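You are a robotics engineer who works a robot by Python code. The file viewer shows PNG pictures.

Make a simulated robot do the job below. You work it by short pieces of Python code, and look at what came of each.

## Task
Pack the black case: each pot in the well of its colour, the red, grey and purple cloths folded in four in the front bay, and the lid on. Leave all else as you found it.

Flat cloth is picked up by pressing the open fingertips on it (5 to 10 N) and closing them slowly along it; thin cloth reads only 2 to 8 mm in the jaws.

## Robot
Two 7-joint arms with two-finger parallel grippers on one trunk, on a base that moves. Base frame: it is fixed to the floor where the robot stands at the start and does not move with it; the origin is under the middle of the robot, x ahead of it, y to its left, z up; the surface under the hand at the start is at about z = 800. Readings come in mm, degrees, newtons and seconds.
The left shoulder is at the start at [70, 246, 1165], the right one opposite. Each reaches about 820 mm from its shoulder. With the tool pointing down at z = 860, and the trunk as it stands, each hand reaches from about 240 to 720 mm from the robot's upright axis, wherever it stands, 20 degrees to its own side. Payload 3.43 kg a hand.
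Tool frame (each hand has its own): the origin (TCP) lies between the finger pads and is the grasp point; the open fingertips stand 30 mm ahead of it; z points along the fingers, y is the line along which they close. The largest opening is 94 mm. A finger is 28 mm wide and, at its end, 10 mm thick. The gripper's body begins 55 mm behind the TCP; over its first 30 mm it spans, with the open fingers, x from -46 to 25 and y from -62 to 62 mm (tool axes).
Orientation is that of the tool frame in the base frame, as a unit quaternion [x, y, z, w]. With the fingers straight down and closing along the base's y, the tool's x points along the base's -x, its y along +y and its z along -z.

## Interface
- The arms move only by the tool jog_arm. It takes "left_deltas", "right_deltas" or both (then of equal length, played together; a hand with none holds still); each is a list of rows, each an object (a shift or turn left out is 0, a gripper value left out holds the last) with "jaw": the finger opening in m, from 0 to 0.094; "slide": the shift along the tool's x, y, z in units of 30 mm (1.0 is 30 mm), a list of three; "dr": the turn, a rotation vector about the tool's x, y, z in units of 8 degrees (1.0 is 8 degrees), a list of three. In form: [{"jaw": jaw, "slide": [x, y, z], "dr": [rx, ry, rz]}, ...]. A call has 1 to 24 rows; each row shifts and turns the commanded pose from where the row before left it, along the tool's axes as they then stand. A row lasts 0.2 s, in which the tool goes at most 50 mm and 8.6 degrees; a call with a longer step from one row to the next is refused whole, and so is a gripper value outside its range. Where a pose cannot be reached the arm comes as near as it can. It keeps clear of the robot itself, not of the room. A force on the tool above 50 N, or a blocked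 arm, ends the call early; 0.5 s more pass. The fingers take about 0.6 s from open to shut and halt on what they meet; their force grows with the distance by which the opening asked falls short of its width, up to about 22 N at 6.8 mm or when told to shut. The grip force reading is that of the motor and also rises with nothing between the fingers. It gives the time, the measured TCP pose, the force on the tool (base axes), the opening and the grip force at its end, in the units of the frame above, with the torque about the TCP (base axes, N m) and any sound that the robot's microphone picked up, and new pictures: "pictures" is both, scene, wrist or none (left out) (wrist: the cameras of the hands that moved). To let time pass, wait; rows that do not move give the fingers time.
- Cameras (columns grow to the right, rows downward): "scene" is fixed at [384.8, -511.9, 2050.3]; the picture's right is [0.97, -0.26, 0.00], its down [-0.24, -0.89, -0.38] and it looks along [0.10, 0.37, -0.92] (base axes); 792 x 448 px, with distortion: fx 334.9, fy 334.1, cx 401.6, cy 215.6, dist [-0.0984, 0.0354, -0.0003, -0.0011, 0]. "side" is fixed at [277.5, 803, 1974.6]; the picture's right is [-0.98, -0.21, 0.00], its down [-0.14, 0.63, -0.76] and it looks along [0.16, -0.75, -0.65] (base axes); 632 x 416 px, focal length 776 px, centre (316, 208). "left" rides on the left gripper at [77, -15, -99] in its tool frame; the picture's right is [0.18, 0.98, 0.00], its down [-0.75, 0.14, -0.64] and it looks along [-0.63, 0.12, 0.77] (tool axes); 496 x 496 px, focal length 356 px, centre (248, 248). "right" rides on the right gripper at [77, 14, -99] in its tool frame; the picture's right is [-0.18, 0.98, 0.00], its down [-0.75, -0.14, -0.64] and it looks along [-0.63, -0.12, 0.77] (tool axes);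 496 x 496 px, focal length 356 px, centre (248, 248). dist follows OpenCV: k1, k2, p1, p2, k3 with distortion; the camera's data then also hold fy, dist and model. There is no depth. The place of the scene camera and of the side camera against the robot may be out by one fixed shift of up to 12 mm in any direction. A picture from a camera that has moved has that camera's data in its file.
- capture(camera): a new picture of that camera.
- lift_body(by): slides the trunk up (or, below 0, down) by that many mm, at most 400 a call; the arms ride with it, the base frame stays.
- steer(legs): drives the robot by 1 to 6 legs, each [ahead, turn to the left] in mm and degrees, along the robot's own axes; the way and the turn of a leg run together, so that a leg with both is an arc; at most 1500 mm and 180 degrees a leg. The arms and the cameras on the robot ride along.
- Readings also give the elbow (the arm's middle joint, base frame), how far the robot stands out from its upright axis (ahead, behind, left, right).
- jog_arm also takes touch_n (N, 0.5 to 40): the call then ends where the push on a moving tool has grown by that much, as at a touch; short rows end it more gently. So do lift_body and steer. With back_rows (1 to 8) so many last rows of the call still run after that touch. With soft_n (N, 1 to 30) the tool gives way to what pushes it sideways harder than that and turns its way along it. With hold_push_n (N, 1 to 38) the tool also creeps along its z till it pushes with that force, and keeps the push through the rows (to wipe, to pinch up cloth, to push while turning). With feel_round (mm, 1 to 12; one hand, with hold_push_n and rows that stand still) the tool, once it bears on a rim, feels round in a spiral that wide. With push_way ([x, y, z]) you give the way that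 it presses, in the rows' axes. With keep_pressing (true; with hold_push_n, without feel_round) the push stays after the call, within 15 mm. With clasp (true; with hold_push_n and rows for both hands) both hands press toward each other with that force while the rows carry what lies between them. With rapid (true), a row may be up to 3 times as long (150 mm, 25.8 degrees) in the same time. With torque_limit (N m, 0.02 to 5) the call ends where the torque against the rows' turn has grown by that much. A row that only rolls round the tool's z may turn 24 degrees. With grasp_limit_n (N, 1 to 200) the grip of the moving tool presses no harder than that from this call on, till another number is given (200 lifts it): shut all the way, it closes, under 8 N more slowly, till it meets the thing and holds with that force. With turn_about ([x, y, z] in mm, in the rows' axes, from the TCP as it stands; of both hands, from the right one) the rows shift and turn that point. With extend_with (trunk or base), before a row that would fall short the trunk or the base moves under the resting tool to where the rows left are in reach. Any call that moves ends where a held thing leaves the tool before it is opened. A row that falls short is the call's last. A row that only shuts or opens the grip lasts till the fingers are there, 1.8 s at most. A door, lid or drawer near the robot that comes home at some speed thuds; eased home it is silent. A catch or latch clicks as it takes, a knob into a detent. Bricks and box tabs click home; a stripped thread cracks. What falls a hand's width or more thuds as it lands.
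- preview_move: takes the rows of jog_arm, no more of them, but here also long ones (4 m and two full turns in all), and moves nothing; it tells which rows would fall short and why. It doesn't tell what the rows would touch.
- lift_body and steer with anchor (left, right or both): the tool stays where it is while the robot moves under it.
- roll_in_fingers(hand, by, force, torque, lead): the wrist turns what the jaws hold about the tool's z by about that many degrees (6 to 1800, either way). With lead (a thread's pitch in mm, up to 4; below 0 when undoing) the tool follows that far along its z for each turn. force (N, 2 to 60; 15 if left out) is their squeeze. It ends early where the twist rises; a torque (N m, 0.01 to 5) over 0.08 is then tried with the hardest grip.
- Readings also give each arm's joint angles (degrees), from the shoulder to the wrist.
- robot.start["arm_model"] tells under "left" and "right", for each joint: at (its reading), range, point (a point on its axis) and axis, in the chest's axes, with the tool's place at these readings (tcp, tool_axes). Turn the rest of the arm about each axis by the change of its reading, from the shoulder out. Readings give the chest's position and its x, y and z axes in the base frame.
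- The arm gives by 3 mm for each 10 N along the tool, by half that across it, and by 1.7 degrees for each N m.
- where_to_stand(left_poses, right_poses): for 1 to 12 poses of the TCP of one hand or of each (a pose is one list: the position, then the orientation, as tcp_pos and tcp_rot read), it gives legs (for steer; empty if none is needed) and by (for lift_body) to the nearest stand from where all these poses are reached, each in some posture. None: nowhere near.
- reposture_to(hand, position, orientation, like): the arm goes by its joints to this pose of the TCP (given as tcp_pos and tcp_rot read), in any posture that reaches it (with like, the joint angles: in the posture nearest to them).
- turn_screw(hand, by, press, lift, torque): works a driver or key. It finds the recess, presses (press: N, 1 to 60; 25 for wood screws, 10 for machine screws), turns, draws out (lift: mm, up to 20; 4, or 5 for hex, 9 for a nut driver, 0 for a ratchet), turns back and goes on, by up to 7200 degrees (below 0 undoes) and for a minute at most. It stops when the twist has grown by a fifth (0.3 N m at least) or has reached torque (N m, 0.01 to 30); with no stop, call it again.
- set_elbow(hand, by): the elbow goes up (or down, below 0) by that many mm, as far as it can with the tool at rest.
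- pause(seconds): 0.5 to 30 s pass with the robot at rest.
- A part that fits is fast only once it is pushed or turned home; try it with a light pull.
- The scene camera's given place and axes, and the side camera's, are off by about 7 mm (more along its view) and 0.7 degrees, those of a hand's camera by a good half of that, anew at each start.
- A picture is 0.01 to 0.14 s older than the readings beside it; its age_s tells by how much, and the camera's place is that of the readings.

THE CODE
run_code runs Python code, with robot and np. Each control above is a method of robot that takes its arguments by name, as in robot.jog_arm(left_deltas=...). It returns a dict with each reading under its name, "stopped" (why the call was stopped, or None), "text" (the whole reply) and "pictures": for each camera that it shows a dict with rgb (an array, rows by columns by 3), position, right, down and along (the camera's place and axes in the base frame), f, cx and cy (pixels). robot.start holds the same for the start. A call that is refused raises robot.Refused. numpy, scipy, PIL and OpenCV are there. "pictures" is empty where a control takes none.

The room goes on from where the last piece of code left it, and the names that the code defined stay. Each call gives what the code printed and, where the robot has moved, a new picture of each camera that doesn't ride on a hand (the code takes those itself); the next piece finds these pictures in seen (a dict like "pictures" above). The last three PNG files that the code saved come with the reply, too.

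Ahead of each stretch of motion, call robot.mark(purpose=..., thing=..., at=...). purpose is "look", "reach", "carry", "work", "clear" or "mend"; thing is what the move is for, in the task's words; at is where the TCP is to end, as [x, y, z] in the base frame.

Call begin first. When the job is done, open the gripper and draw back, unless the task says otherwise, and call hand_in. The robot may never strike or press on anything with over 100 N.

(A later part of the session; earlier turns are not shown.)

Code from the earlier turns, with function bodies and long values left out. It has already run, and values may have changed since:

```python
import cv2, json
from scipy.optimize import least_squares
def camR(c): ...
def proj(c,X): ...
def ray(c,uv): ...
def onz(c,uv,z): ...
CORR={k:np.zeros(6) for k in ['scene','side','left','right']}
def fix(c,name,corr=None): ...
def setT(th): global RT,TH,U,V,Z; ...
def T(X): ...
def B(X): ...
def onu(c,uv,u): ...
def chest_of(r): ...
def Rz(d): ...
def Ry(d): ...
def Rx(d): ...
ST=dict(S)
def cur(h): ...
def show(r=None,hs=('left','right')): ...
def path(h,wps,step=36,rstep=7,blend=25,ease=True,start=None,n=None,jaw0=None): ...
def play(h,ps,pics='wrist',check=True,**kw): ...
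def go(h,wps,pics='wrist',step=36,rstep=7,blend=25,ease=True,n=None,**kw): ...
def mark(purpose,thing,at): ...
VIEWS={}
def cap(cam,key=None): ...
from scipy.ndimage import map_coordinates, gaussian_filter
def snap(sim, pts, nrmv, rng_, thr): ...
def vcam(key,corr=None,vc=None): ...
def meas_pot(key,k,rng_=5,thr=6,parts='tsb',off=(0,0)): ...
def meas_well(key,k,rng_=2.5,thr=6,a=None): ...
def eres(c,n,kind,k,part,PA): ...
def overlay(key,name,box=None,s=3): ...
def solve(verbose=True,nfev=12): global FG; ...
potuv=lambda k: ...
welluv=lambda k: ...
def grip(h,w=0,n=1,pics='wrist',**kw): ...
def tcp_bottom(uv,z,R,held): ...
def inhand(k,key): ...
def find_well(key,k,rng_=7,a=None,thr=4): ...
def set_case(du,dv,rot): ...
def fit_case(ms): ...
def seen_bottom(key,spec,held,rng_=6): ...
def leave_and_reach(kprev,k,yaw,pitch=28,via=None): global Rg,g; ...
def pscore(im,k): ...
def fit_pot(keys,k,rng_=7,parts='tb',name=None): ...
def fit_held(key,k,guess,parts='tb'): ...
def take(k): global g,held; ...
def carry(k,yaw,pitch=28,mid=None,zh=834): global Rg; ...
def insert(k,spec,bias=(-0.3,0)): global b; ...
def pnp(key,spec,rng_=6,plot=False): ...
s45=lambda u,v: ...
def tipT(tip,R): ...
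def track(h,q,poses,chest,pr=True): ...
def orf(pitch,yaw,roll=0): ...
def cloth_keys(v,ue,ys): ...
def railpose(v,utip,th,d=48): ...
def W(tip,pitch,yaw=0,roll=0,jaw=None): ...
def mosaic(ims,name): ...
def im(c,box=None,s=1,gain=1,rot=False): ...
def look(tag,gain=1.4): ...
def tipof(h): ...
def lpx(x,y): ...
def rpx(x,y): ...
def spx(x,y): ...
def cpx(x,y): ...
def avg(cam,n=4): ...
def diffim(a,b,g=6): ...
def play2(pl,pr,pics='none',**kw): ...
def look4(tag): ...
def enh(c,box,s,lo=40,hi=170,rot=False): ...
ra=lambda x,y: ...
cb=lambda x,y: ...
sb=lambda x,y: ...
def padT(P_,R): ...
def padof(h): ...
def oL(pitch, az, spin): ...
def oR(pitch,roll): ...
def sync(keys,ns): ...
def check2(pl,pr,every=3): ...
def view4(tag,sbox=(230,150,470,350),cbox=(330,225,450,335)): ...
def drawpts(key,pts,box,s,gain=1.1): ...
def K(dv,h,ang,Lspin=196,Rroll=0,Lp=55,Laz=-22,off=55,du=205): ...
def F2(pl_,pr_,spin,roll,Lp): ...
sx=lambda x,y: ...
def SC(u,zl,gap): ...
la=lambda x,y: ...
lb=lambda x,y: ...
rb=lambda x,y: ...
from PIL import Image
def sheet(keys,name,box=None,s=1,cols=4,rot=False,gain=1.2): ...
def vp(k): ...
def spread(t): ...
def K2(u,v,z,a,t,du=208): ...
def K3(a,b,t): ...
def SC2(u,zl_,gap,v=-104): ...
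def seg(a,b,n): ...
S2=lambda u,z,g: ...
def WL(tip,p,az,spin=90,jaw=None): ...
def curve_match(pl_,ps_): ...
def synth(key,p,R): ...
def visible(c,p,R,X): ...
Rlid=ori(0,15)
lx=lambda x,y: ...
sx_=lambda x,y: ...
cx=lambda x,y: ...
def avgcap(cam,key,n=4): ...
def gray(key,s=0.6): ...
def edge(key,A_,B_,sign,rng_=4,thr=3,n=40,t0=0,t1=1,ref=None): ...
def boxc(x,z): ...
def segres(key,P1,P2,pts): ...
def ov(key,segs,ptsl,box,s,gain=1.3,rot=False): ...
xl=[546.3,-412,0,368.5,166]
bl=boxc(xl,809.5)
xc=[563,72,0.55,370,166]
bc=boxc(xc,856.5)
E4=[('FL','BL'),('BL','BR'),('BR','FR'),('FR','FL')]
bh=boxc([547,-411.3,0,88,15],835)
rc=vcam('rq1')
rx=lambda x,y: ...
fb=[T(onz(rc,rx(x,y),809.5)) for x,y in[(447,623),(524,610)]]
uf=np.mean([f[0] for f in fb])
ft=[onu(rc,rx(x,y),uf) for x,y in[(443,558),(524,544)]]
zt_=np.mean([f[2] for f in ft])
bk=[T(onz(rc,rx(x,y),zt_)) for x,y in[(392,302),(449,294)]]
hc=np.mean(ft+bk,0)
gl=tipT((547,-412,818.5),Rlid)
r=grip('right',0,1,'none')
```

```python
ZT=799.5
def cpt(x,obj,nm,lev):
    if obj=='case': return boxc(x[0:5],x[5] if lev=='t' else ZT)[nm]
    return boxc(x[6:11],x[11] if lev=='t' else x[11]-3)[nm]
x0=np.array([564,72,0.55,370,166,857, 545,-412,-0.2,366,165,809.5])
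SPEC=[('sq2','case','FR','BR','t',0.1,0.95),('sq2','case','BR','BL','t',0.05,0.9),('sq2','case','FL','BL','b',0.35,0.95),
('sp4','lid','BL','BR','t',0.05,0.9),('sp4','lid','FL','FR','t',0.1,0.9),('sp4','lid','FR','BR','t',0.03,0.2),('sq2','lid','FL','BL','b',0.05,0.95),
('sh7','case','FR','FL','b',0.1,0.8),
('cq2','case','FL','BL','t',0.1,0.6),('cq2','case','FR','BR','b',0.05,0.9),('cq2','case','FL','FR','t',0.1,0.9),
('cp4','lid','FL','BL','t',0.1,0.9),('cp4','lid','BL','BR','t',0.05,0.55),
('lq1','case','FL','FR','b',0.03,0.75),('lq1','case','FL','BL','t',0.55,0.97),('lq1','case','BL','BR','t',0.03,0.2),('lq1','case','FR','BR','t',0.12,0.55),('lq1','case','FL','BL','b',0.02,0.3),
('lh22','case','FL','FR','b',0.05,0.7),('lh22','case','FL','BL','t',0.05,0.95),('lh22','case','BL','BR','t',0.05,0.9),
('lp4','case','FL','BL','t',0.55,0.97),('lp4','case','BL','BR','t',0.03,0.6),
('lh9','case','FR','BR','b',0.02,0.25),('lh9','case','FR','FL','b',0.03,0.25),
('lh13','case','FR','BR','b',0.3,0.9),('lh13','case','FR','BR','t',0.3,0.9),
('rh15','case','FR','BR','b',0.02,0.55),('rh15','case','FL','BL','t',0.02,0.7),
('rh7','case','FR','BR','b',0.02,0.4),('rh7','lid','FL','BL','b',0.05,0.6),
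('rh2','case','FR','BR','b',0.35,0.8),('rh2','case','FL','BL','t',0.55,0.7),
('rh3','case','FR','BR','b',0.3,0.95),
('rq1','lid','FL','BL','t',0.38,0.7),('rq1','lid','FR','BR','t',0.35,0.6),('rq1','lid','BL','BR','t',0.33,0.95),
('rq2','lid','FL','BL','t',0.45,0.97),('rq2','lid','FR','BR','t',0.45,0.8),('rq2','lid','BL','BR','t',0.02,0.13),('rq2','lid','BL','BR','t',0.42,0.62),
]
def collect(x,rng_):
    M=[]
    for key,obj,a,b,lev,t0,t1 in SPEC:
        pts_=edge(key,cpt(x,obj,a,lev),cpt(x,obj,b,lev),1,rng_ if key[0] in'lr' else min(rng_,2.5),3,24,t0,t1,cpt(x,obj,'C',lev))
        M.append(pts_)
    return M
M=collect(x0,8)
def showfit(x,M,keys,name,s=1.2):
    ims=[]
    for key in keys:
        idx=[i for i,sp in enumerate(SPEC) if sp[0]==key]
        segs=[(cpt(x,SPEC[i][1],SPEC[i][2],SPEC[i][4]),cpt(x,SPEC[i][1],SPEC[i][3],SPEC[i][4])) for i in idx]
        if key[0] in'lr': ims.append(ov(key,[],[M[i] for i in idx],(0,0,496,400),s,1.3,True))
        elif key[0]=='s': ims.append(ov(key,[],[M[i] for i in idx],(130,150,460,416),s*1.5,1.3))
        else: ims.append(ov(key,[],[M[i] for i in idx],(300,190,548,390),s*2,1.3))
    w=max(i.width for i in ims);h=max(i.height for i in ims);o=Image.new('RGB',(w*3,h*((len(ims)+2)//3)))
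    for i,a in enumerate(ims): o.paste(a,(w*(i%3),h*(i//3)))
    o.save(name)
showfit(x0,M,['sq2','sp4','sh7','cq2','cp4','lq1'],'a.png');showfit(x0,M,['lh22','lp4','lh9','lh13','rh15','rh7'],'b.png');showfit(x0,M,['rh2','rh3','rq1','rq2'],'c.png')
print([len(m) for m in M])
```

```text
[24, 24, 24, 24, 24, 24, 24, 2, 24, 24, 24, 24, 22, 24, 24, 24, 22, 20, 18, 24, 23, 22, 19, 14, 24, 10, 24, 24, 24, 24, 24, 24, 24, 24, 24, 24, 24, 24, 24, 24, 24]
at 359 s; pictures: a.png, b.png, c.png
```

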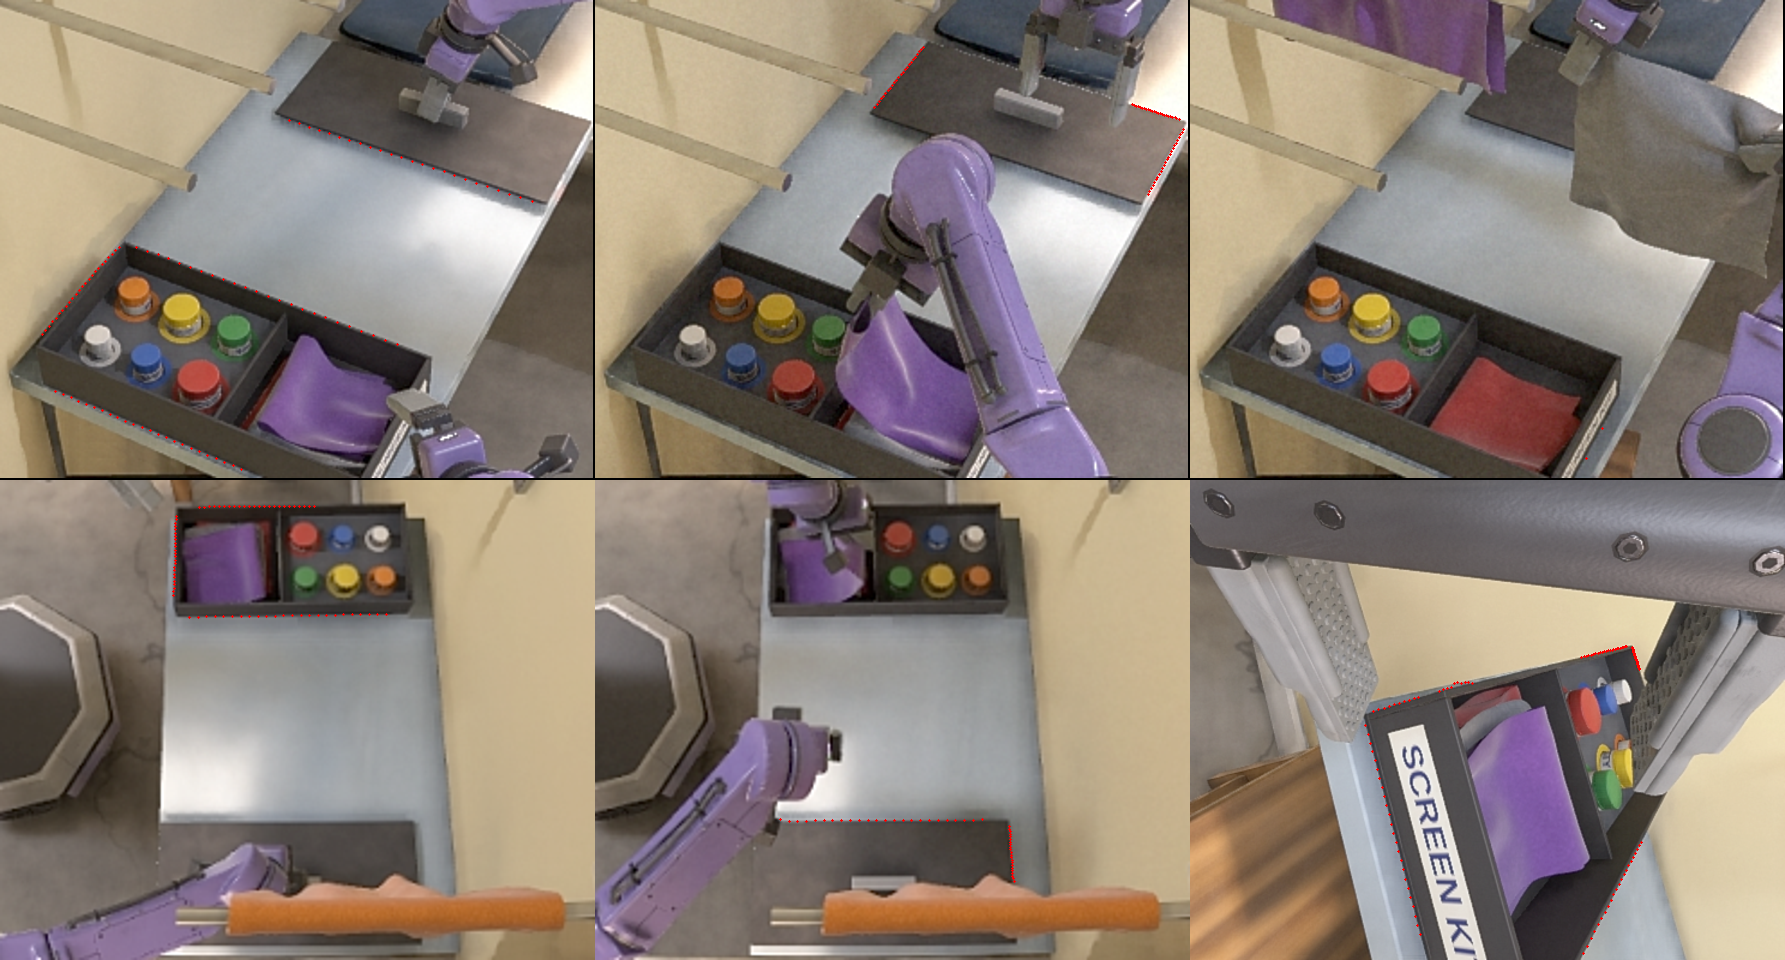

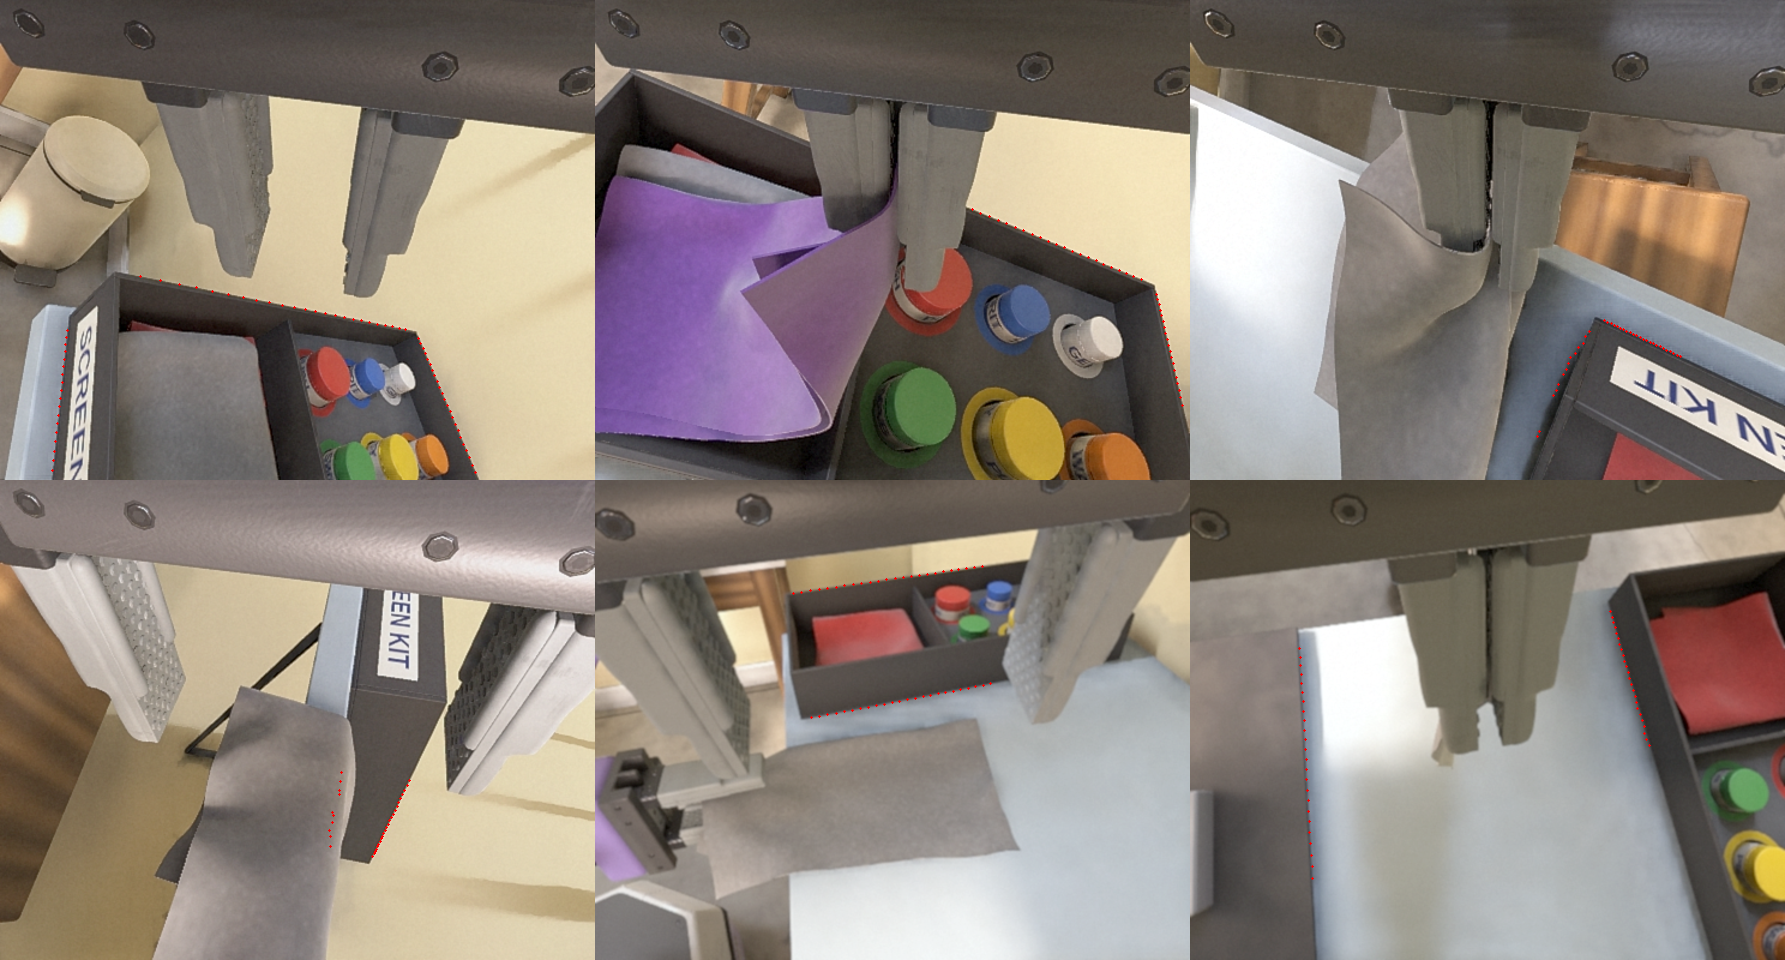

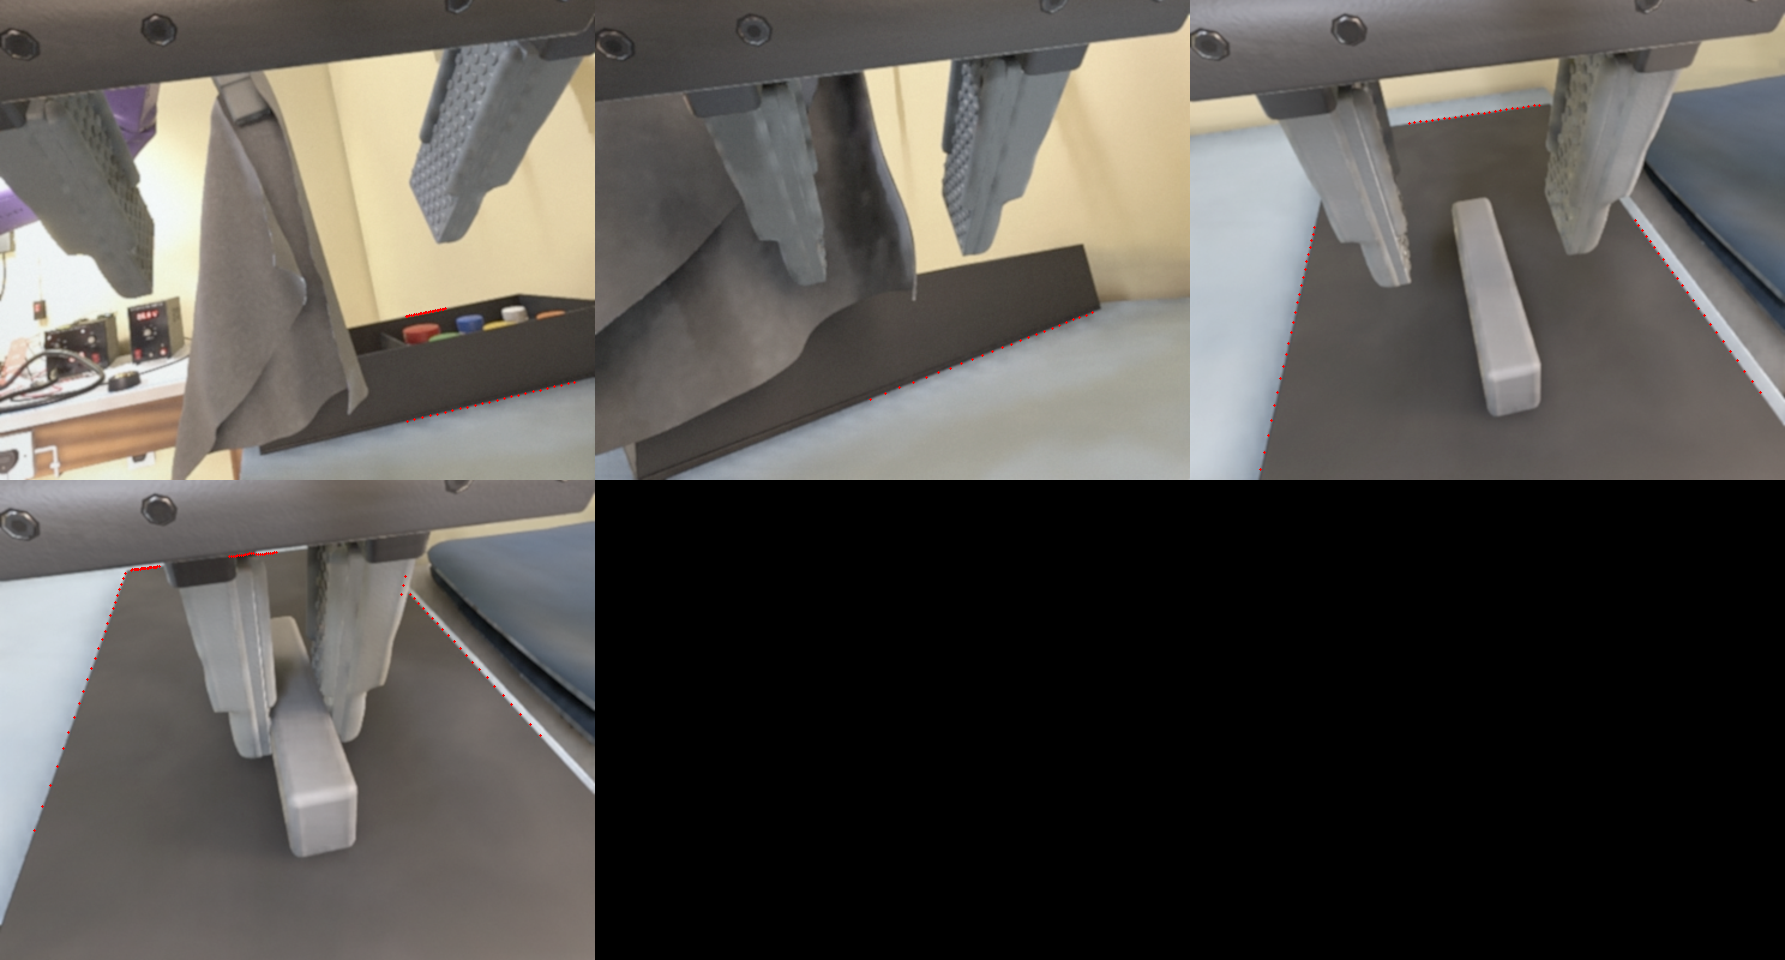

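```python
SPEC=[s_ for s_ in SPEC if not(s_[0]=='sh7' or (s_[0]=='lh13' and s_[4]=='b') or (s_[0]=='lh9' and s_[3]=='BR') or (s_[0]=='lq1' and s_[2:5]==('FL','BL','t')) or (s_[0]=='rq2' and s_[5]==0.42))]
SPEC+=[('lq1','case','FL','BL','t',0.68,0.97),('rh3','case','FR','BR','t',0.5,0.95),('lh9','lid','FL','BL','t',0.0,0.03)][:2]
M=collect(x0,8)
def bundle2(x0,M,SPEC,cp=cpt,prior=None,verbose=True,vs=(0.7,0.2)):
    vk=sorted({s_[0] for s_ in SPEC if s_[0][0] in'lr'});cams=['left','right','side','scene'];nx=len(x0)
    def camof(key,y):
        nm=VIEWS[key]['cam'];d=CORR[nm]+y[nx+6*cams.index(nm):nx+6*cams.index(nm)+6]
        if key in vk: i=nx+24+6*vk.index(key);d=d+y[i:i+6]
        return fix({a:b for a,b in VIEWS[key].items() if a!='rgb' and a!='f32'},nm,d)
    # rays in camera axes, once
    RC=[]
    for sp,m in zip(SPEC,M):
        c=vcam(sp[0]);rr_=np.array([ray(c,p_) for p_ in m]).reshape(-1,3);rr_=rr_@camR(c).T;RC.append(rr_/np.linalg.norm(rr_,axis=1)[:,None])
    def res(y,parts=False):
        out=[];cs_={k:camof(k,y) for k in {s_[0] for s_ in SPEC}}
        for sp,rr_ in zip(SPEC,RC):
            c=cs_[sp[0]];o=c['position'];n=np.cross(B(cp(y,sp[1],sp[2],sp[4]))-o,B(cp(y,sp[1],sp[3],sp[4]))-o);n/=np.linalg.norm(n)
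            out.append(rr_@(camR(c)@n)*c['f'])
        if parts: return out
        o_=[e/0.25*np.sqrt(4/max(len(e),4)) for e in out]
        sg=np.r_[np.tile([2,2,2,.4,.4,.4],2),np.tile([4,4,8,.3,.3,.3],2),np.tile([vs[0]]*3+[vs[1]]*3,len(vk))]
        return np.concatenate(o_+[y[nx:]/sg]+([prior(y)] if prior else []))
    y0=np.r_[x0,np.zeros(24+6*len(vk))]
    s=least_squares(res,y0,loss='soft_l1',f_scale=1.0,max_nfev=40)
    J=s.jac;sd_=np.sqrt(np.diag(np.linalg.pinv(J.T@J)))
    if verbose:
        print('x ',np.round(s.x[:nx],2).tolist());print('sd',np.round(sd_[:nx],2).tolist())
        for i,nm in enumerate(cams): print(nm,np.round(s.x[nx+6*i:nx+6*i+6],2).tolist())
        print([(sp[0],sp[1][0],sp[2]+sp[3],round(float(np.median(e)),2),round(float(np.std(e)),2)) for sp,e in zip(SPEC,res(s.x,True)) if len(e) and (abs(np.median(e))>0.25 or np.std(e)>0.5)])
    return s.x,{k:camof(k,s.x) for k in {s_[0] for s_ in SPEC}},np.linalg.pinv(J.T@J)
y1,CAM1,cov1=bundle2(x0,M,SPEC)
```

```text
x  [564.07, 73.2, 0.11, 371.59, 167.61, 860.02, 545.8, -410.9, -0.22, 370.34, 168.28, 809.4]
sd [1.1, 1.17, 0.19, 1.89, 0.82, 0.81, 1.73, 1.32, 0.18, 1.26, 0.92, 1.29]
left [2.07, -1.54, 1.67, 0.3, 0.27, -0.05]
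right [1.22, 1.83, -2.87, 0.09, 0.05, -0.06]
side [2.77, 5.62, 0.22, -0.23, 0.07, -0.24]
scene [0.02, -0.15, -7.17, -0.16, -0.03, -0.28]
[('lq1', 'c', 'FLBL', -1.27, 2.07), ('rq2', 'l', 'FRBR', 0.02, 1.67)]
at 359 s; pictures: none, as the robot has not moved
```

```python
pg,Rgl=cur('right');lidc=np.array([y1[6],y1[7],y1[11]]);
dyaw=y1[2]-y1[8];Rl2=RT@Rz(dyaw)@RT.T@Rgl
def lid_tcp(du,dv,dz,dy=0):
    # TCP that puts the lid's centre over the fitted case centre (+du,dv), lifted by dz
    M_=Rz(dyaw+dy);return np.array([y1[0]+du,y1[1]+dv,lidc[2]+dz])+M_@(pg-lidc),RT@M_@RT.T@Rgl
ph,Rh=lid_tcp(0,0,67);print(ph)
wps=[(pg+[0,0,18],Rgl),(pg+[4,70,40],Rgl),(pg+[10,200,82],Rh),(pg+[16,410,85],Rh),(ph+[0,0,8],Rh),(ph,Rh)]
ps=path('right',wps,step=27,blend=22,n=24)
out,w=track('right',np.array(ST['right_joint angles']),[(p,R) for p,R,j in ps],chest_of(ST),False)
for o,q_ in list(zip(out,ps))[::2]+[(out[-1],ps[-1])]: print('   ',q_[0].round(),o[0].round().astype(int),'%.1f'%o[1],'elb',o[2].round(),'wr',o[3].round())
assert w<1
```

```text
[557.3  72.  914.4]
    [ 539. -411.  859.] [109  81  60  88 -71 -77  45] 0.0 elb [ 173. -500. 1106.] wr [ 490. -410. 1043.]
    [ 541. -373.  878.] [111  78  60  92 -70 -80  51] 0.0 elb [ 184. -494. 1113.] wr [ 493. -372. 1061.]
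    [ 544. -329.  892.] [112  74  61  94 -70 -82  58] 0.0 elb [ 200. -482. 1122.] wr [ 495. -328. 1075.]
    [ 546. -285.  906.] [113  69  61  95 -68 -84  65] 0.0 elb [ 218. -467. 1133.] wr [ 497. -285. 1089.]
    [ 548. -241.  920.] [113  63  62  95 -66 -85  70] 0.0 elb [ 237. -447. 1145.] wr [ 499. -241. 1104.]
    [ 549. -197.  929.] [113  56  62  94 -64 -85  75] 0.0 elb [ 256. -422. 1156.] wr [ 501. -196. 1113.]
    [ 551. -150.  930.] [112  49  63  91 -63 -85  79] 0.0 elb [ 275. -392. 1163.] wr [ 502. -150. 1114.]
    [ 552. -104.  931.] [111  42  64  88 -62 -84  83] 0.0 elb [ 291. -358. 1169.] wr [ 503. -104. 1115.]
    [553. -58. 932.] [110  34  65  83 -60 -85  85] 0.0 elb [ 303. -320. 1171.] wr [ 505.  -58. 1115.]
    [555. -12. 932.] [108  26  66  76 -59 -85  87] 0.0 elb [ 312. -280. 1170.] wr [ 506.  -11. 1116.]
    [556.  34. 928.] [106  17  66  68 -57 -86  87] 0.0 elb [ 315. -236. 1163.] wr [ 507.   35. 1111.]
    [557.  71. 920.] [103  10  67  59 -56 -86  87] 0.0 elb [ 314. -198. 1152.] wr [ 509.   71. 1104.]
    [557.  72. 914.] [103  10  67  59 -57 -86  87] 0.1 elb [ 314. -197. 1149.] wr [ 509.   72. 1098.]
at 359 s; pictures: none, as the robot has not moved
```

```python
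ph,Rh=lid_tcp(0,0,71)
wps=[(pg+[0,0,18],Rgl),(pg+[4,70,40],Rgl),(pg+[10,200,82],Rh),(pg+[16,410,85],Rh),(ph+[0,0,7],Rh),(ph,Rh)]
ps=path('right',wps,step=27,blend=22,n=24)
mark('carry','lid',lid_tcp(0,0,54)[0])
r=play('right',ps,'none');show(r,['right']);print(r['right_wrist_force'],r['right_wrist_torque'])
for k,cam in zip('lrsc',['left','right','side','scene']): avgcap(cam,k+'q3')
mosaic([im(VIEWS['lq3'],(60,0,400,300),2.6,1.6,True),im(VIEWS['rq3'],(0,0,496,400),1.7,1.3,True)],'a.png')
mosaic([im(VIEWS['sq3'],(130,250,400,416),3.6,1.3),im(VIEWS['cq3'],(360,185,490,260),6,1.3)],'b.png')
```

```text
t 364.2 stopped: None {}
right tcp [556.1  72.2 917.6] z [0.26, -0.0, -0.97] y [-0.0, 1.0, -0.0] gap 17.5 gf 21.8 F [ 0.7  0.4 -0.1] q [101.6, 10.6, 70.1, 59.5, -58.6, -88.0, 88.2] elb [ 315.6 -199.8 1144. ] chest z 1095.6
[0.8, 0.2, -0.1] [0.0, 0.15, -0.02]
at 364 s; pictures: scene, side, a.png, b.png
```

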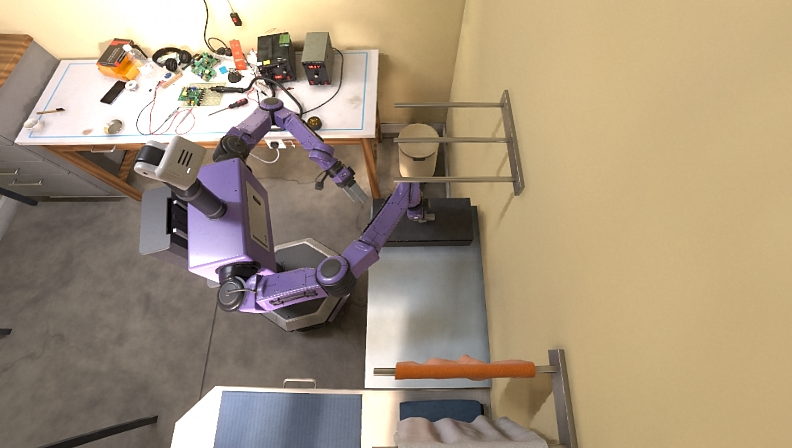

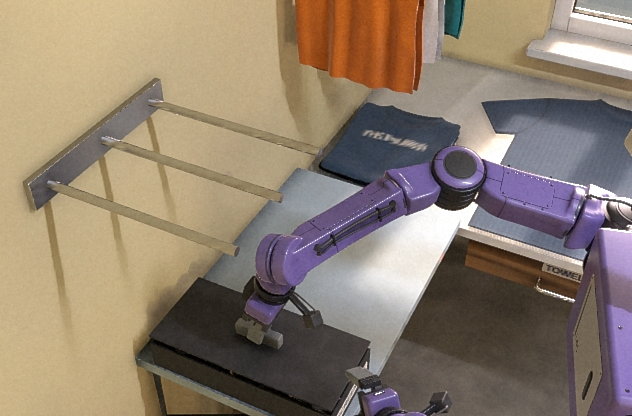

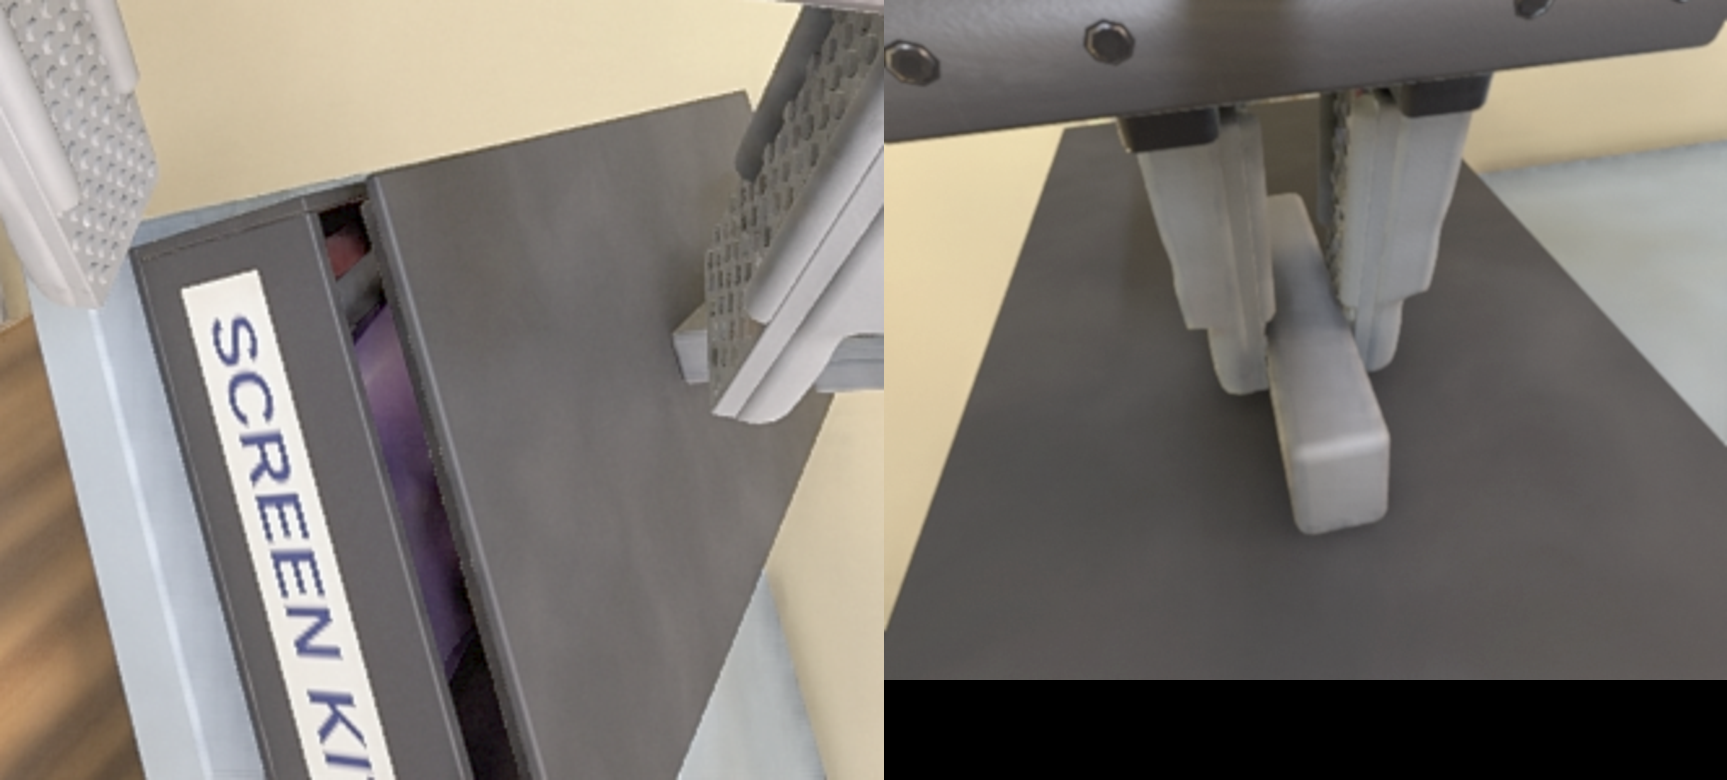

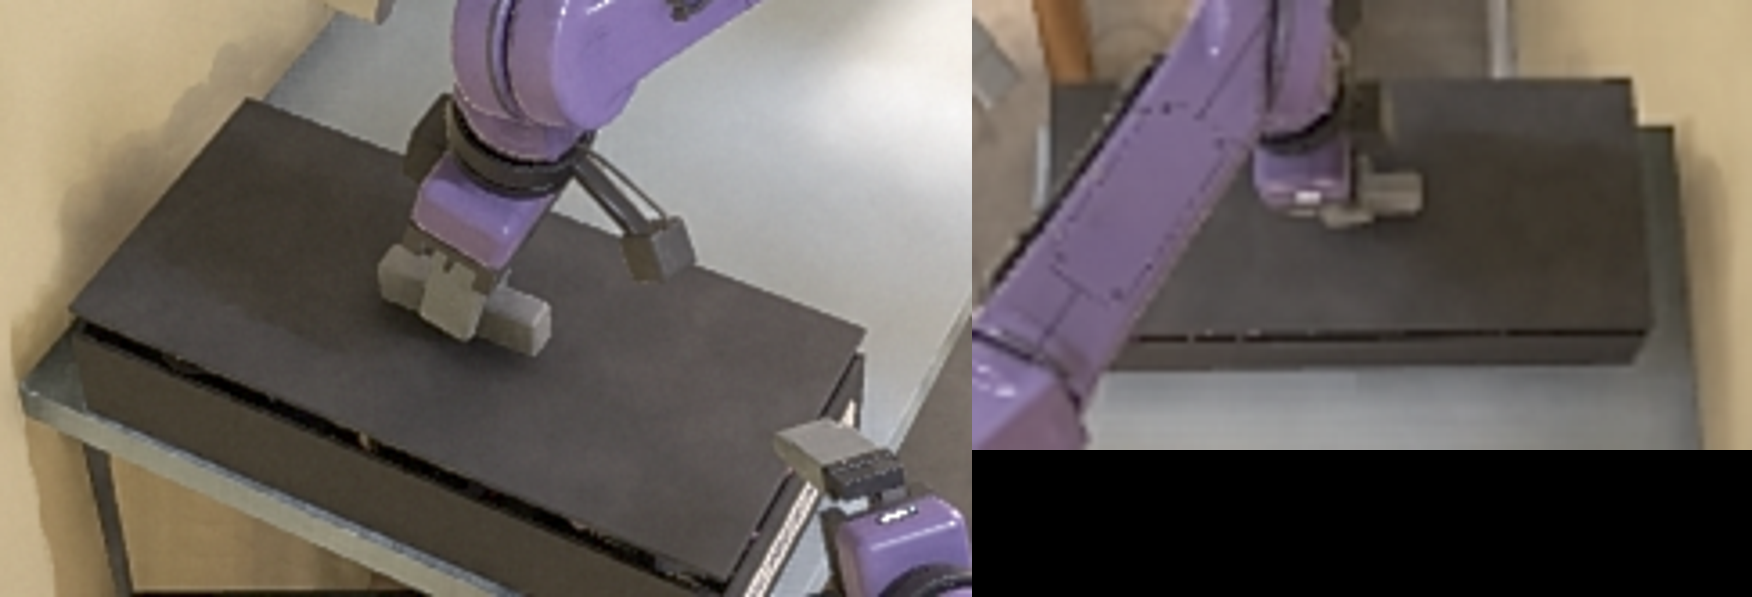

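```python
def cp2(x,obj,nm,lev):
    if obj!='hov': return cpt(x,obj,nm,lev)
    a,b={'FL':(-1,1),'FR':(-1,-1),'BL':(1,1),'BR':(1,-1),'C':(0,0)}[nm]
    Mr=Rz(x[2]+x[14])@Ry(x[16])@Rx(x[17])
    return np.array([x[0]+x[12],x[1]+x[13],x[5]+x[15]])+Mr@np.array([a*x[9]/2,b*x[10]/2,0 if lev=='t' else -3])
x2=np.r_[y1[:12],0,0,0,20,0,0]
SP3=[('lq3','hov','FL','BL','t',0.1,0.95),('lq3','hov','BL','BR','t',0.01,0.08),('lq3','hov','FR','BR','t',0.12,0.5),('lq3','case','FL','FR','b',0.03,0.75),('lq3','case','FL','BL','b',0.02,0.25),
('sq3','hov','FR','BR','t',0.02,0.25),('sq3','hov','FR','BR','t',0.78,0.97),('sq3','hov','BR','BL','t',0.05,0.95),('sq3','hov','FR','FL','t',0.01,0.08),
('cq3','hov','FL','BL','t',0.8,0.97),('cq3','hov','BL','BR','t',0.02,0.15),('cq3','hov','FL','FR','t',0.03,0.4),('cq3','hov','BL','BR','t',0.7,0.97),
('rq3','hov','FL','BL','t',0.45,0.97),('rq3','hov','FR','BR','t',0.45,0.72),('rq3','hov','BL','BR','t',0.02,0.13)]
def collect2(SP,x,rng_,sign=1):
    return [edge(key,cp2(x,obj,a,lev),cp2(x,obj,b,lev),sign,rng_ if key[0] in'lr' else min(rng_,3),3,24,t0,t1,cp2(x,obj,'C',lev)) for key,obj,a,b,lev,t0,t1 in SP]
M3=collect2(SP3,x2,9)
# the front top edges, by hand-guided snapping
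def line_pts(key,a,b,sign,rng_=2,n=30,thr=1.5):
    q=np.linspace(a,b,n);d=(np.array(b)-a)/np.linalg.norm(np.array(b)-a);nr=np.tile([-d[1],d[0]],(n,1))
    return snap(gray(key,0.5)*sign,q,nr,rng_,thr)
i3=VIEWS['lq3']['f32'].mean(2)
for row in(60,120,180):
    print(row,np.round(i3[row,170:300]).astype(int).tolist())
mosaic([ov('lq3',[],[m for s_,m in zip(SP3,M3) if s_[0]=='lq3'],(60,0,400,300),2.6,1.6,True),ov('sq3',[],[m for s_,m in zip(SP3,M3) if s_[0]=='sq3'],(130,250,400,416),3.2,1.3)],'a.png')
mosaic([im(VIEWS['lq3'],(240,190,300,250),12,1.8,True),ov('cq3',[],[m for s_,m in zip(SP3,M3) if s_[0]=='cq3'],(360,185,490,260),6,1.3)],'b.png')
```

```text
60 [67, 66, 66, 66, 66, 66, 68, 66, 67, 68, 67, 66, 68, 69, 69, 71, 71, 73, 73, 72, 73, 73, 73, 75, 75, 74, 73, 72, 70, 71, 72, 71, 71, 70, 70, 69, 87, 96, 70, 53, 54, 46, 39, 29, 30, 30, 29, 4, 4, 6, 6, 8, 9, 11, 14, 21, 23, 26, 28, 29, 30, 31, 31, 32, 40, 48, 46, 60, 92, 66, 57, 56, 57, 58, 58, 58, 57, 58, 59, 58, 58, 59, 58, 58, 58, 58, 57, 57, 58, 57, 57, 56, 52, 68, 170, 230, 223, 221, 223, 223, 226, 231, 174, 133, 85, 66, 75, 102, 132, 174, 218, 229, 226, 224, 222, 222, 221, 221, 221, 222, 221, 220, 218, 219, 224, 230, 101, 46, 54, 57]
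120 [67, 67, 67, 68, 67, 66, 68, 69, 69, 71, 70, 69, 71, 72, 71, 71, 72, 72, 73, 73, 74, 72, 71, 71, 70, 71, 71, 70, 70, 70, 70, 68, 67, 66, 66, 66, 65, 64, 64, 64, 65, 66, 65, 65, 66, 65, 65, 67, 67, 67, 68, 68, 68, 90, 94, 65, 53, 55, 52, 29, 27, 29, 30, 20, 26, 27, 27, 28, 27, 28, 28, 29, 29, 31, 33, 33, 34, 36, 34, 32, 34, 46, 40, 42, 74, 81, 58, 60, 60, 58, 58, 59, 58, 58, 58, 58, 59, 58, 57, 57, 57, 58, 58, 58, 59, 58, 58, 57, 54, 44, 103, 234, 228, 224, 222, 227, 232, 234, 138, 63, 70, 150, 230, 236, 229, 183, 81, 62, 68, 66]
180 [62, 63, 63, 62, 63, 63, 62, 62, 61, 63, 64, 64, 62, 63, 63, 62, 63, 62, 60, 59, 58, 58, 58, 58, 58, 59, 58, 57, 58, 57, 59, 58, 59, 57, 58, 58, 57, 59, 57, 57, 57, 55, 55, 55, 55, 56, 55, 56, 56, 57, 57, 57, 57, 57, 57, 56, 53, 55, 56, 57, 56, 56, 56, 55, 56, 56, 57, 56, 56, 65, 94, 87, 61, 57, 56, 37, 22, 23, 26, 34, 39, 38, 28, 15, 10, 10, 16, 13, 23, 24, 22, 22, 22, 23, 24, 27, 30, 39, 39, 40, 56, 98, 68, 58, 60, 61, 59, 59, 58, 58, 57, 57, 59, 60, 57, 57, 58, 58, 59, 59, 58, 60, 59, 59, 57, 48, 90, 236, 236, 229]
at 364 s; pictures: a.png, b.png
```

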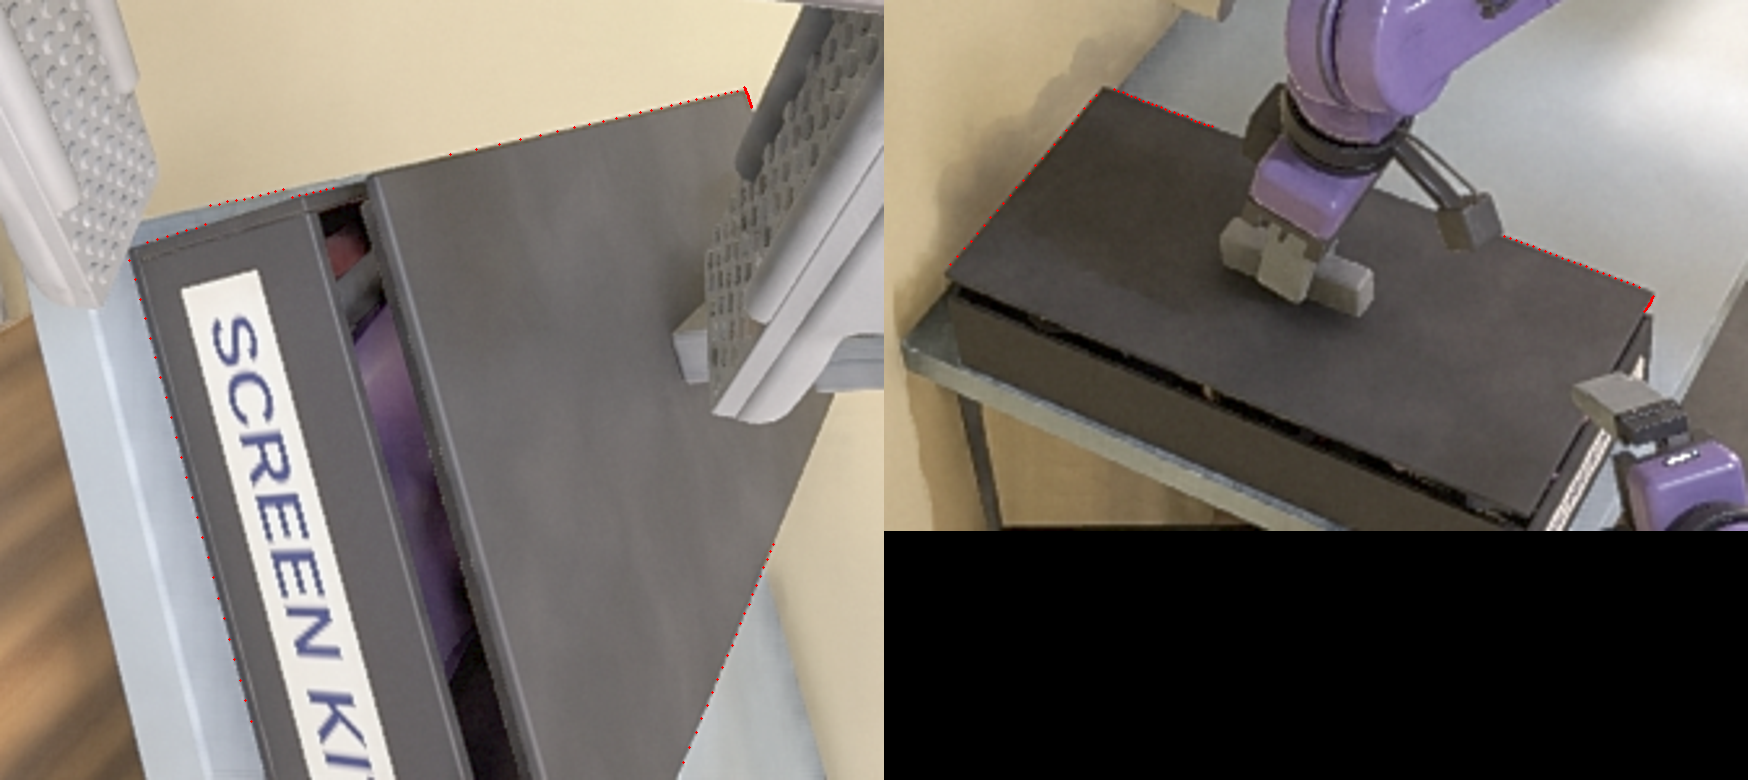

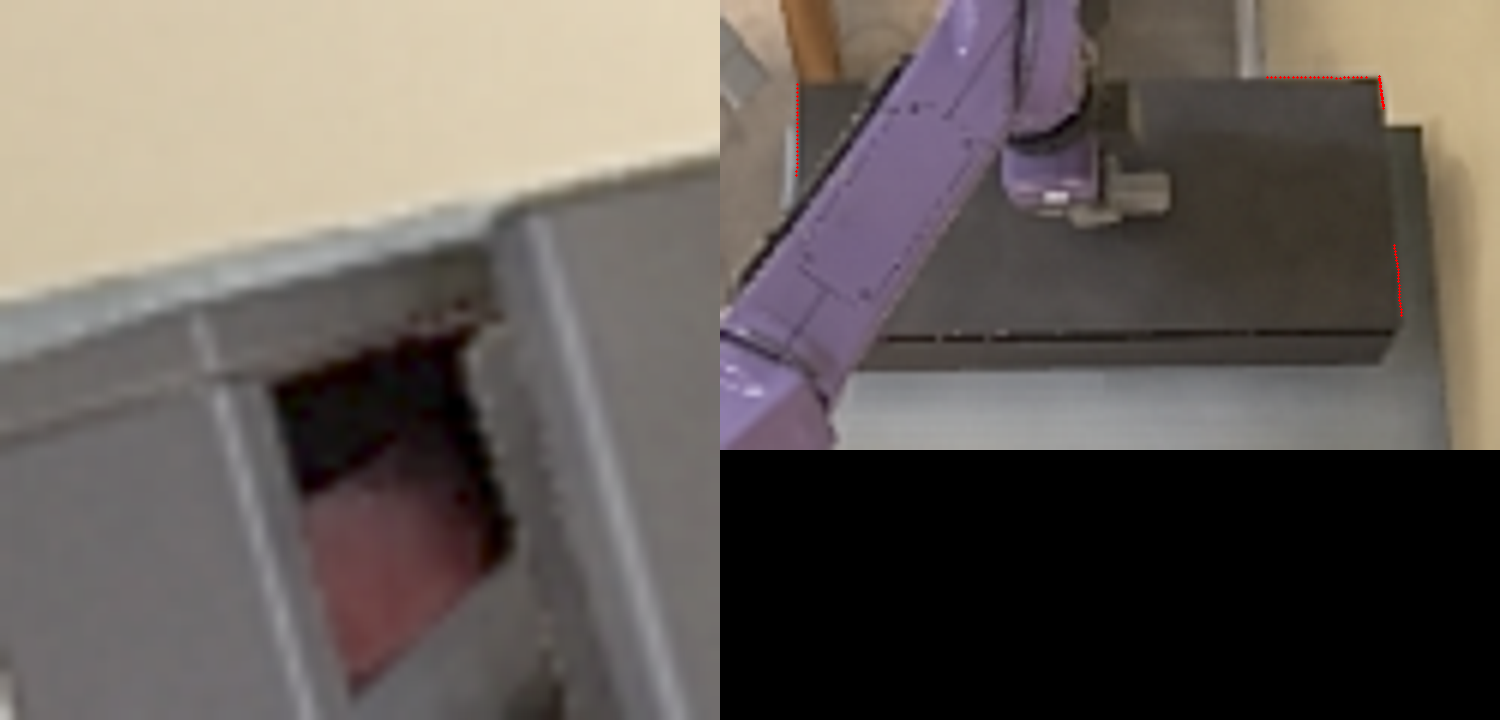

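```python
def cp3(x,obj,nm,lev):
    if lev=='x': return cp2(x,obj,nm[:2],nm[2]) if nm!='C' else cp2(x,obj,'C','t')
    return cp2(x,obj,nm,lev)
def ridge(key,c_at60,c_at180,rows=range(20,205,8)):
    g=VIEWS[key]['f32'].mean(2);out=[]
    for row in rows:
        c0=c_at60+(c_at180-c_at60)*(row-60)/120;lo=int(round(c0))-2;seg_=g[row,lo:lo+5];i=int(np.argmax(seg_))+lo
        w=np.clip(g[row,i-2:i+3]-np.median(g[row,[i-4,i-3,i+3,i+4]]),0,None);w=np.clip(w-0.2*w.max(),0,None)
        out.append((w@np.arange(i-2,i+3)/w.sum()+.5,row+.5))
    return np.array(out)
def coll(SP,x,rng_): return [edge(key,cp3(x,obj,a,lev),cp3(x,obj,b,lev),1,rng_ if key[0] in'lr' else min(rng_,3),3,24,t0,t1,cp3(x,obj,'C',lev)) for key,obj,a,b,lev,t0,t1 in SP]
def robust_line(pts_):
    pts_=np.array(pts_)
    for it in range(4):
        m=np.median(pts_,0) if it==0 else pts_.mean(0);d=np.linalg.svd(pts_-pts_.mean(0))[2];e=(pts_-pts_.mean(0))@d[1]
        keep_=np.abs(e-np.median(e))<max(0.4,2.5*1.48*np.median(np.abs(e-np.median(e))));pts_=pts_[keep_]
    return pts_
SA=[s_ for s_ in SPEC if not(s_[0]=='lq1' and s_[2:5]==('FL','BL','b'))];MA=[m for s_,m in zip(SPEC,M) if not(s_[0]=='lq1' and s_[2:5]==('FL','BL','b'))]
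SB=[s_ for s_ in SP3 if not(s_[1]=='case' and s_[3]=='BL')];MB=[m for s_,m in zip(SP3,M3) if not(s_[1]=='case' and s_[3]=='BL')]
SC_=[('lq1','case','FLb','FLt','x',0.1,0.95),('lq3','case','FLb','FLt','x',0.1,0.95),('lq1','case','FL','BL','t',0.01,0.2),('lq3','case','FL','BL','t',0.005,0.04)]
# silhouette of the case's left side in the left camera, picked from the picture
pk=lambda x,y:np.array([400-x/2.6,300-y/2.6])
MC=[line_pts('lq1',pk(145,244),pk(295,199),sg_,2.5) if 0 else None for sg_ in(1,)]
def sil(key,a,b):
    q=np.linspace(a,b,24);nr=np.tile([0.27,-0.96],(24,1));return robust_line(snap(gray(key),q,nr,2.5,3))
MC=[sil('lq1',pk(145,244),pk(295,199)),sil('lq3',pk(145,244),pk(295,199)),sil('lq1',pk(310,196),pk(440,168)),sil('lq3',pk(310,196),pk(362,184))]
SD=[('lq1','case','FL','FR','t',0,1),('lq3','case','FL','FR','t',0,1),('lq3','hov','FL','FR','t',0,1)]
MD=[robust_line(ridge('lq1',238.2,271.1)),robust_line(ridge('lq3',238.2,271.1)),robust_line(ridge('lq3',206.6,240.4))]
print([len(m) for m in MC+MD],MD[0][:3],MD[1][:3])
ALLS=SA+SB+SC_+SD;ALLM=[robust_line(m) for m in MA+MB]+MC+MD
pri=lambda y:np.array([(y[3]-y[9])/0.5,(y[4]-y[10])/0.5,(y[15]-(y[11]+70.2-y[5]))/1.0])
y2,CAM2,cov2=bundle2(x2,ALLM,ALLS,cp3,pri)
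print('offset du,dv,dyaw,dz,pitch,roll',np.round(y2[12:18],2).tolist())
```

```text
[24, 24, 9, 24, 24, 24, 24] [[228.1  20.5]
 [230.3  28.5]
 [232.4  36.5]] [[227.5  20.5]
 [229.7  28.5]
 [231.9  36.5]]
numpy/_core/fromnumeric.py:3860: RuntimeWarning: Mean of empty slice.
  return _methods._mean(a, axis=axis, dtype=dtype,
numpy/_core/_methods.py:136: RuntimeWarning: invalid value encountered in divide
  ret = um.true_divide(
code137:16: RuntimeWarning: Mean of empty slice.
  m=np.median(pts_,0) if it==0 else pts_.mean(0);d=np.linalg.svd(pts_-pts_.mean(0))[2];e=(pts_-pts_.mean(0))@d[1]
numpy/_core/_methods.py:144: RuntimeWarning: invalid value encountered in scalar divide
  ret = ret.dtype.type(ret / rcount)
x  [563.35, 73.6, 0.25, 372.98, 167.22, 860.55, 545.49, -409.84, -0.1, 369.83, 167.56, 810.29, -1.66, -0.64, -0.18, 20.5, 0.11, 0.11]
sd [0.84, 0.94, 0.14, 1.03, 0.42, 0.23, 1.16, 1.15, 0.16, 0.83, 0.51, 0.78, 0.43, 0.27, 0.09, 0.42, 0.1, 0.16]
left [2.2, -0.31, -0.68, 0.31, 0.19, -0.07]
right [1.82, 1.94, -3.01, 0.15, 0.03, -0.03]
side [-0.21, 4.41, -0.09, -0.19, -0.02, -0.19]
scene [0.3, -0.75, -5.26, -0.13, 0.06, -0.11]
[]
offset du,dv,dyaw,dz,pitch,roll [-1.66, -0.64, -0.18, 20.5, 0.11, 0.11]
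at 364 s; pictures: none, as the robot has not moved
```

```python
p,R=cur('right');Rn_=RT@Rz(0.18)@RT.T@R
ps=[(p+[1.0,0.4,-3],R,0),(p+[1.7,0.65,-6],Rn_,0),(p+[1.7,0.65,-7],Rn_,0)]+[(p+[1.7,0.65,-7-1.5*i],Rn_,0) for i in range(1,9)]
z_hov=p[2];F_h=np.array(ST['right_wrist_force'])
r=play('right',ps,'none',touch_n=4);show(r,['right']);print(r['right_wrist_force'],r['right_wrist_torque'],'down',z_hov-cur('right')[0][2])
print([l for l in r['text'].split('\n') if 'left' not in l and 'chest' not in l])
for k,cam in zip('lrsc',['left','right','side','scene']): avgcap(cam,k+'q4')
mosaic([im(VIEWS['lq4'],(60,0,400,300),2.6,1.6,True),im(VIEWS['lq4'],(240,190,300,250),12,1.8,True)],'a.png')
mosaic([im(VIEWS['sq4'],(130,250,400,416),3.6,1.5),im(VIEWS['cq4'],(360,185,490,260),6,1.5)],'b.png')
```

```text
t 366.7 stopped: stopped in row 10 (right hand): the force on the tool changed by as much as was asked; the commanded pose now lies on the row's line, as far along as the tool got {}
right tcp [557.9  72.7 905.6] z [0.27, -0.0, -0.96] y [-0.01, 1.0, -0.01] gap 17.5 gf 21.7 F [ 1.6 -0.4  0.4] q [100.9, 10.3, 68.9, 59.3, -59.8, -85.8, 87.7] elb [ 316.3 -198.6 1140. ] chest z 1095.6
[1.4, -0.8, 0.4] [0.07, -0.01, 0.02] down 12.0
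['time_s: 366.7', 'right_tcp_pos: [558.5, -68.3, 905.6]', 'right_tcp_rot: [0.121, 0.984, -0.019, 0.133]', 'right_wrist_force: [1.4, -0.8, 0.4]', 'right_wrist_torque: [0.07, -0.01, 0.02]', 'right_finger_gap: 17.5', 'right_finger_force: 21.7', 'right_joint angles: [100.9, 10.3, 68.9, 59.3, -59.8, -85.8, 87.7]', 'right_elbow: [257.0, -271.0, 1140.0]', "right joints allow a turn about the tool's z of: [120.0, -260.0]", 'robot x, y, heading: [-103.0, -1.6, 0.1]', 'stands out: [690.0, 270.0, 560.0, 350.0]', "stopped in row 10 (right hand): the force on the tool changed by as much as was asked; the commanded pose now lies on the row's line, as far along as the tool got"]
at 367 s; pictures: scene, side, a.png, b.png
```

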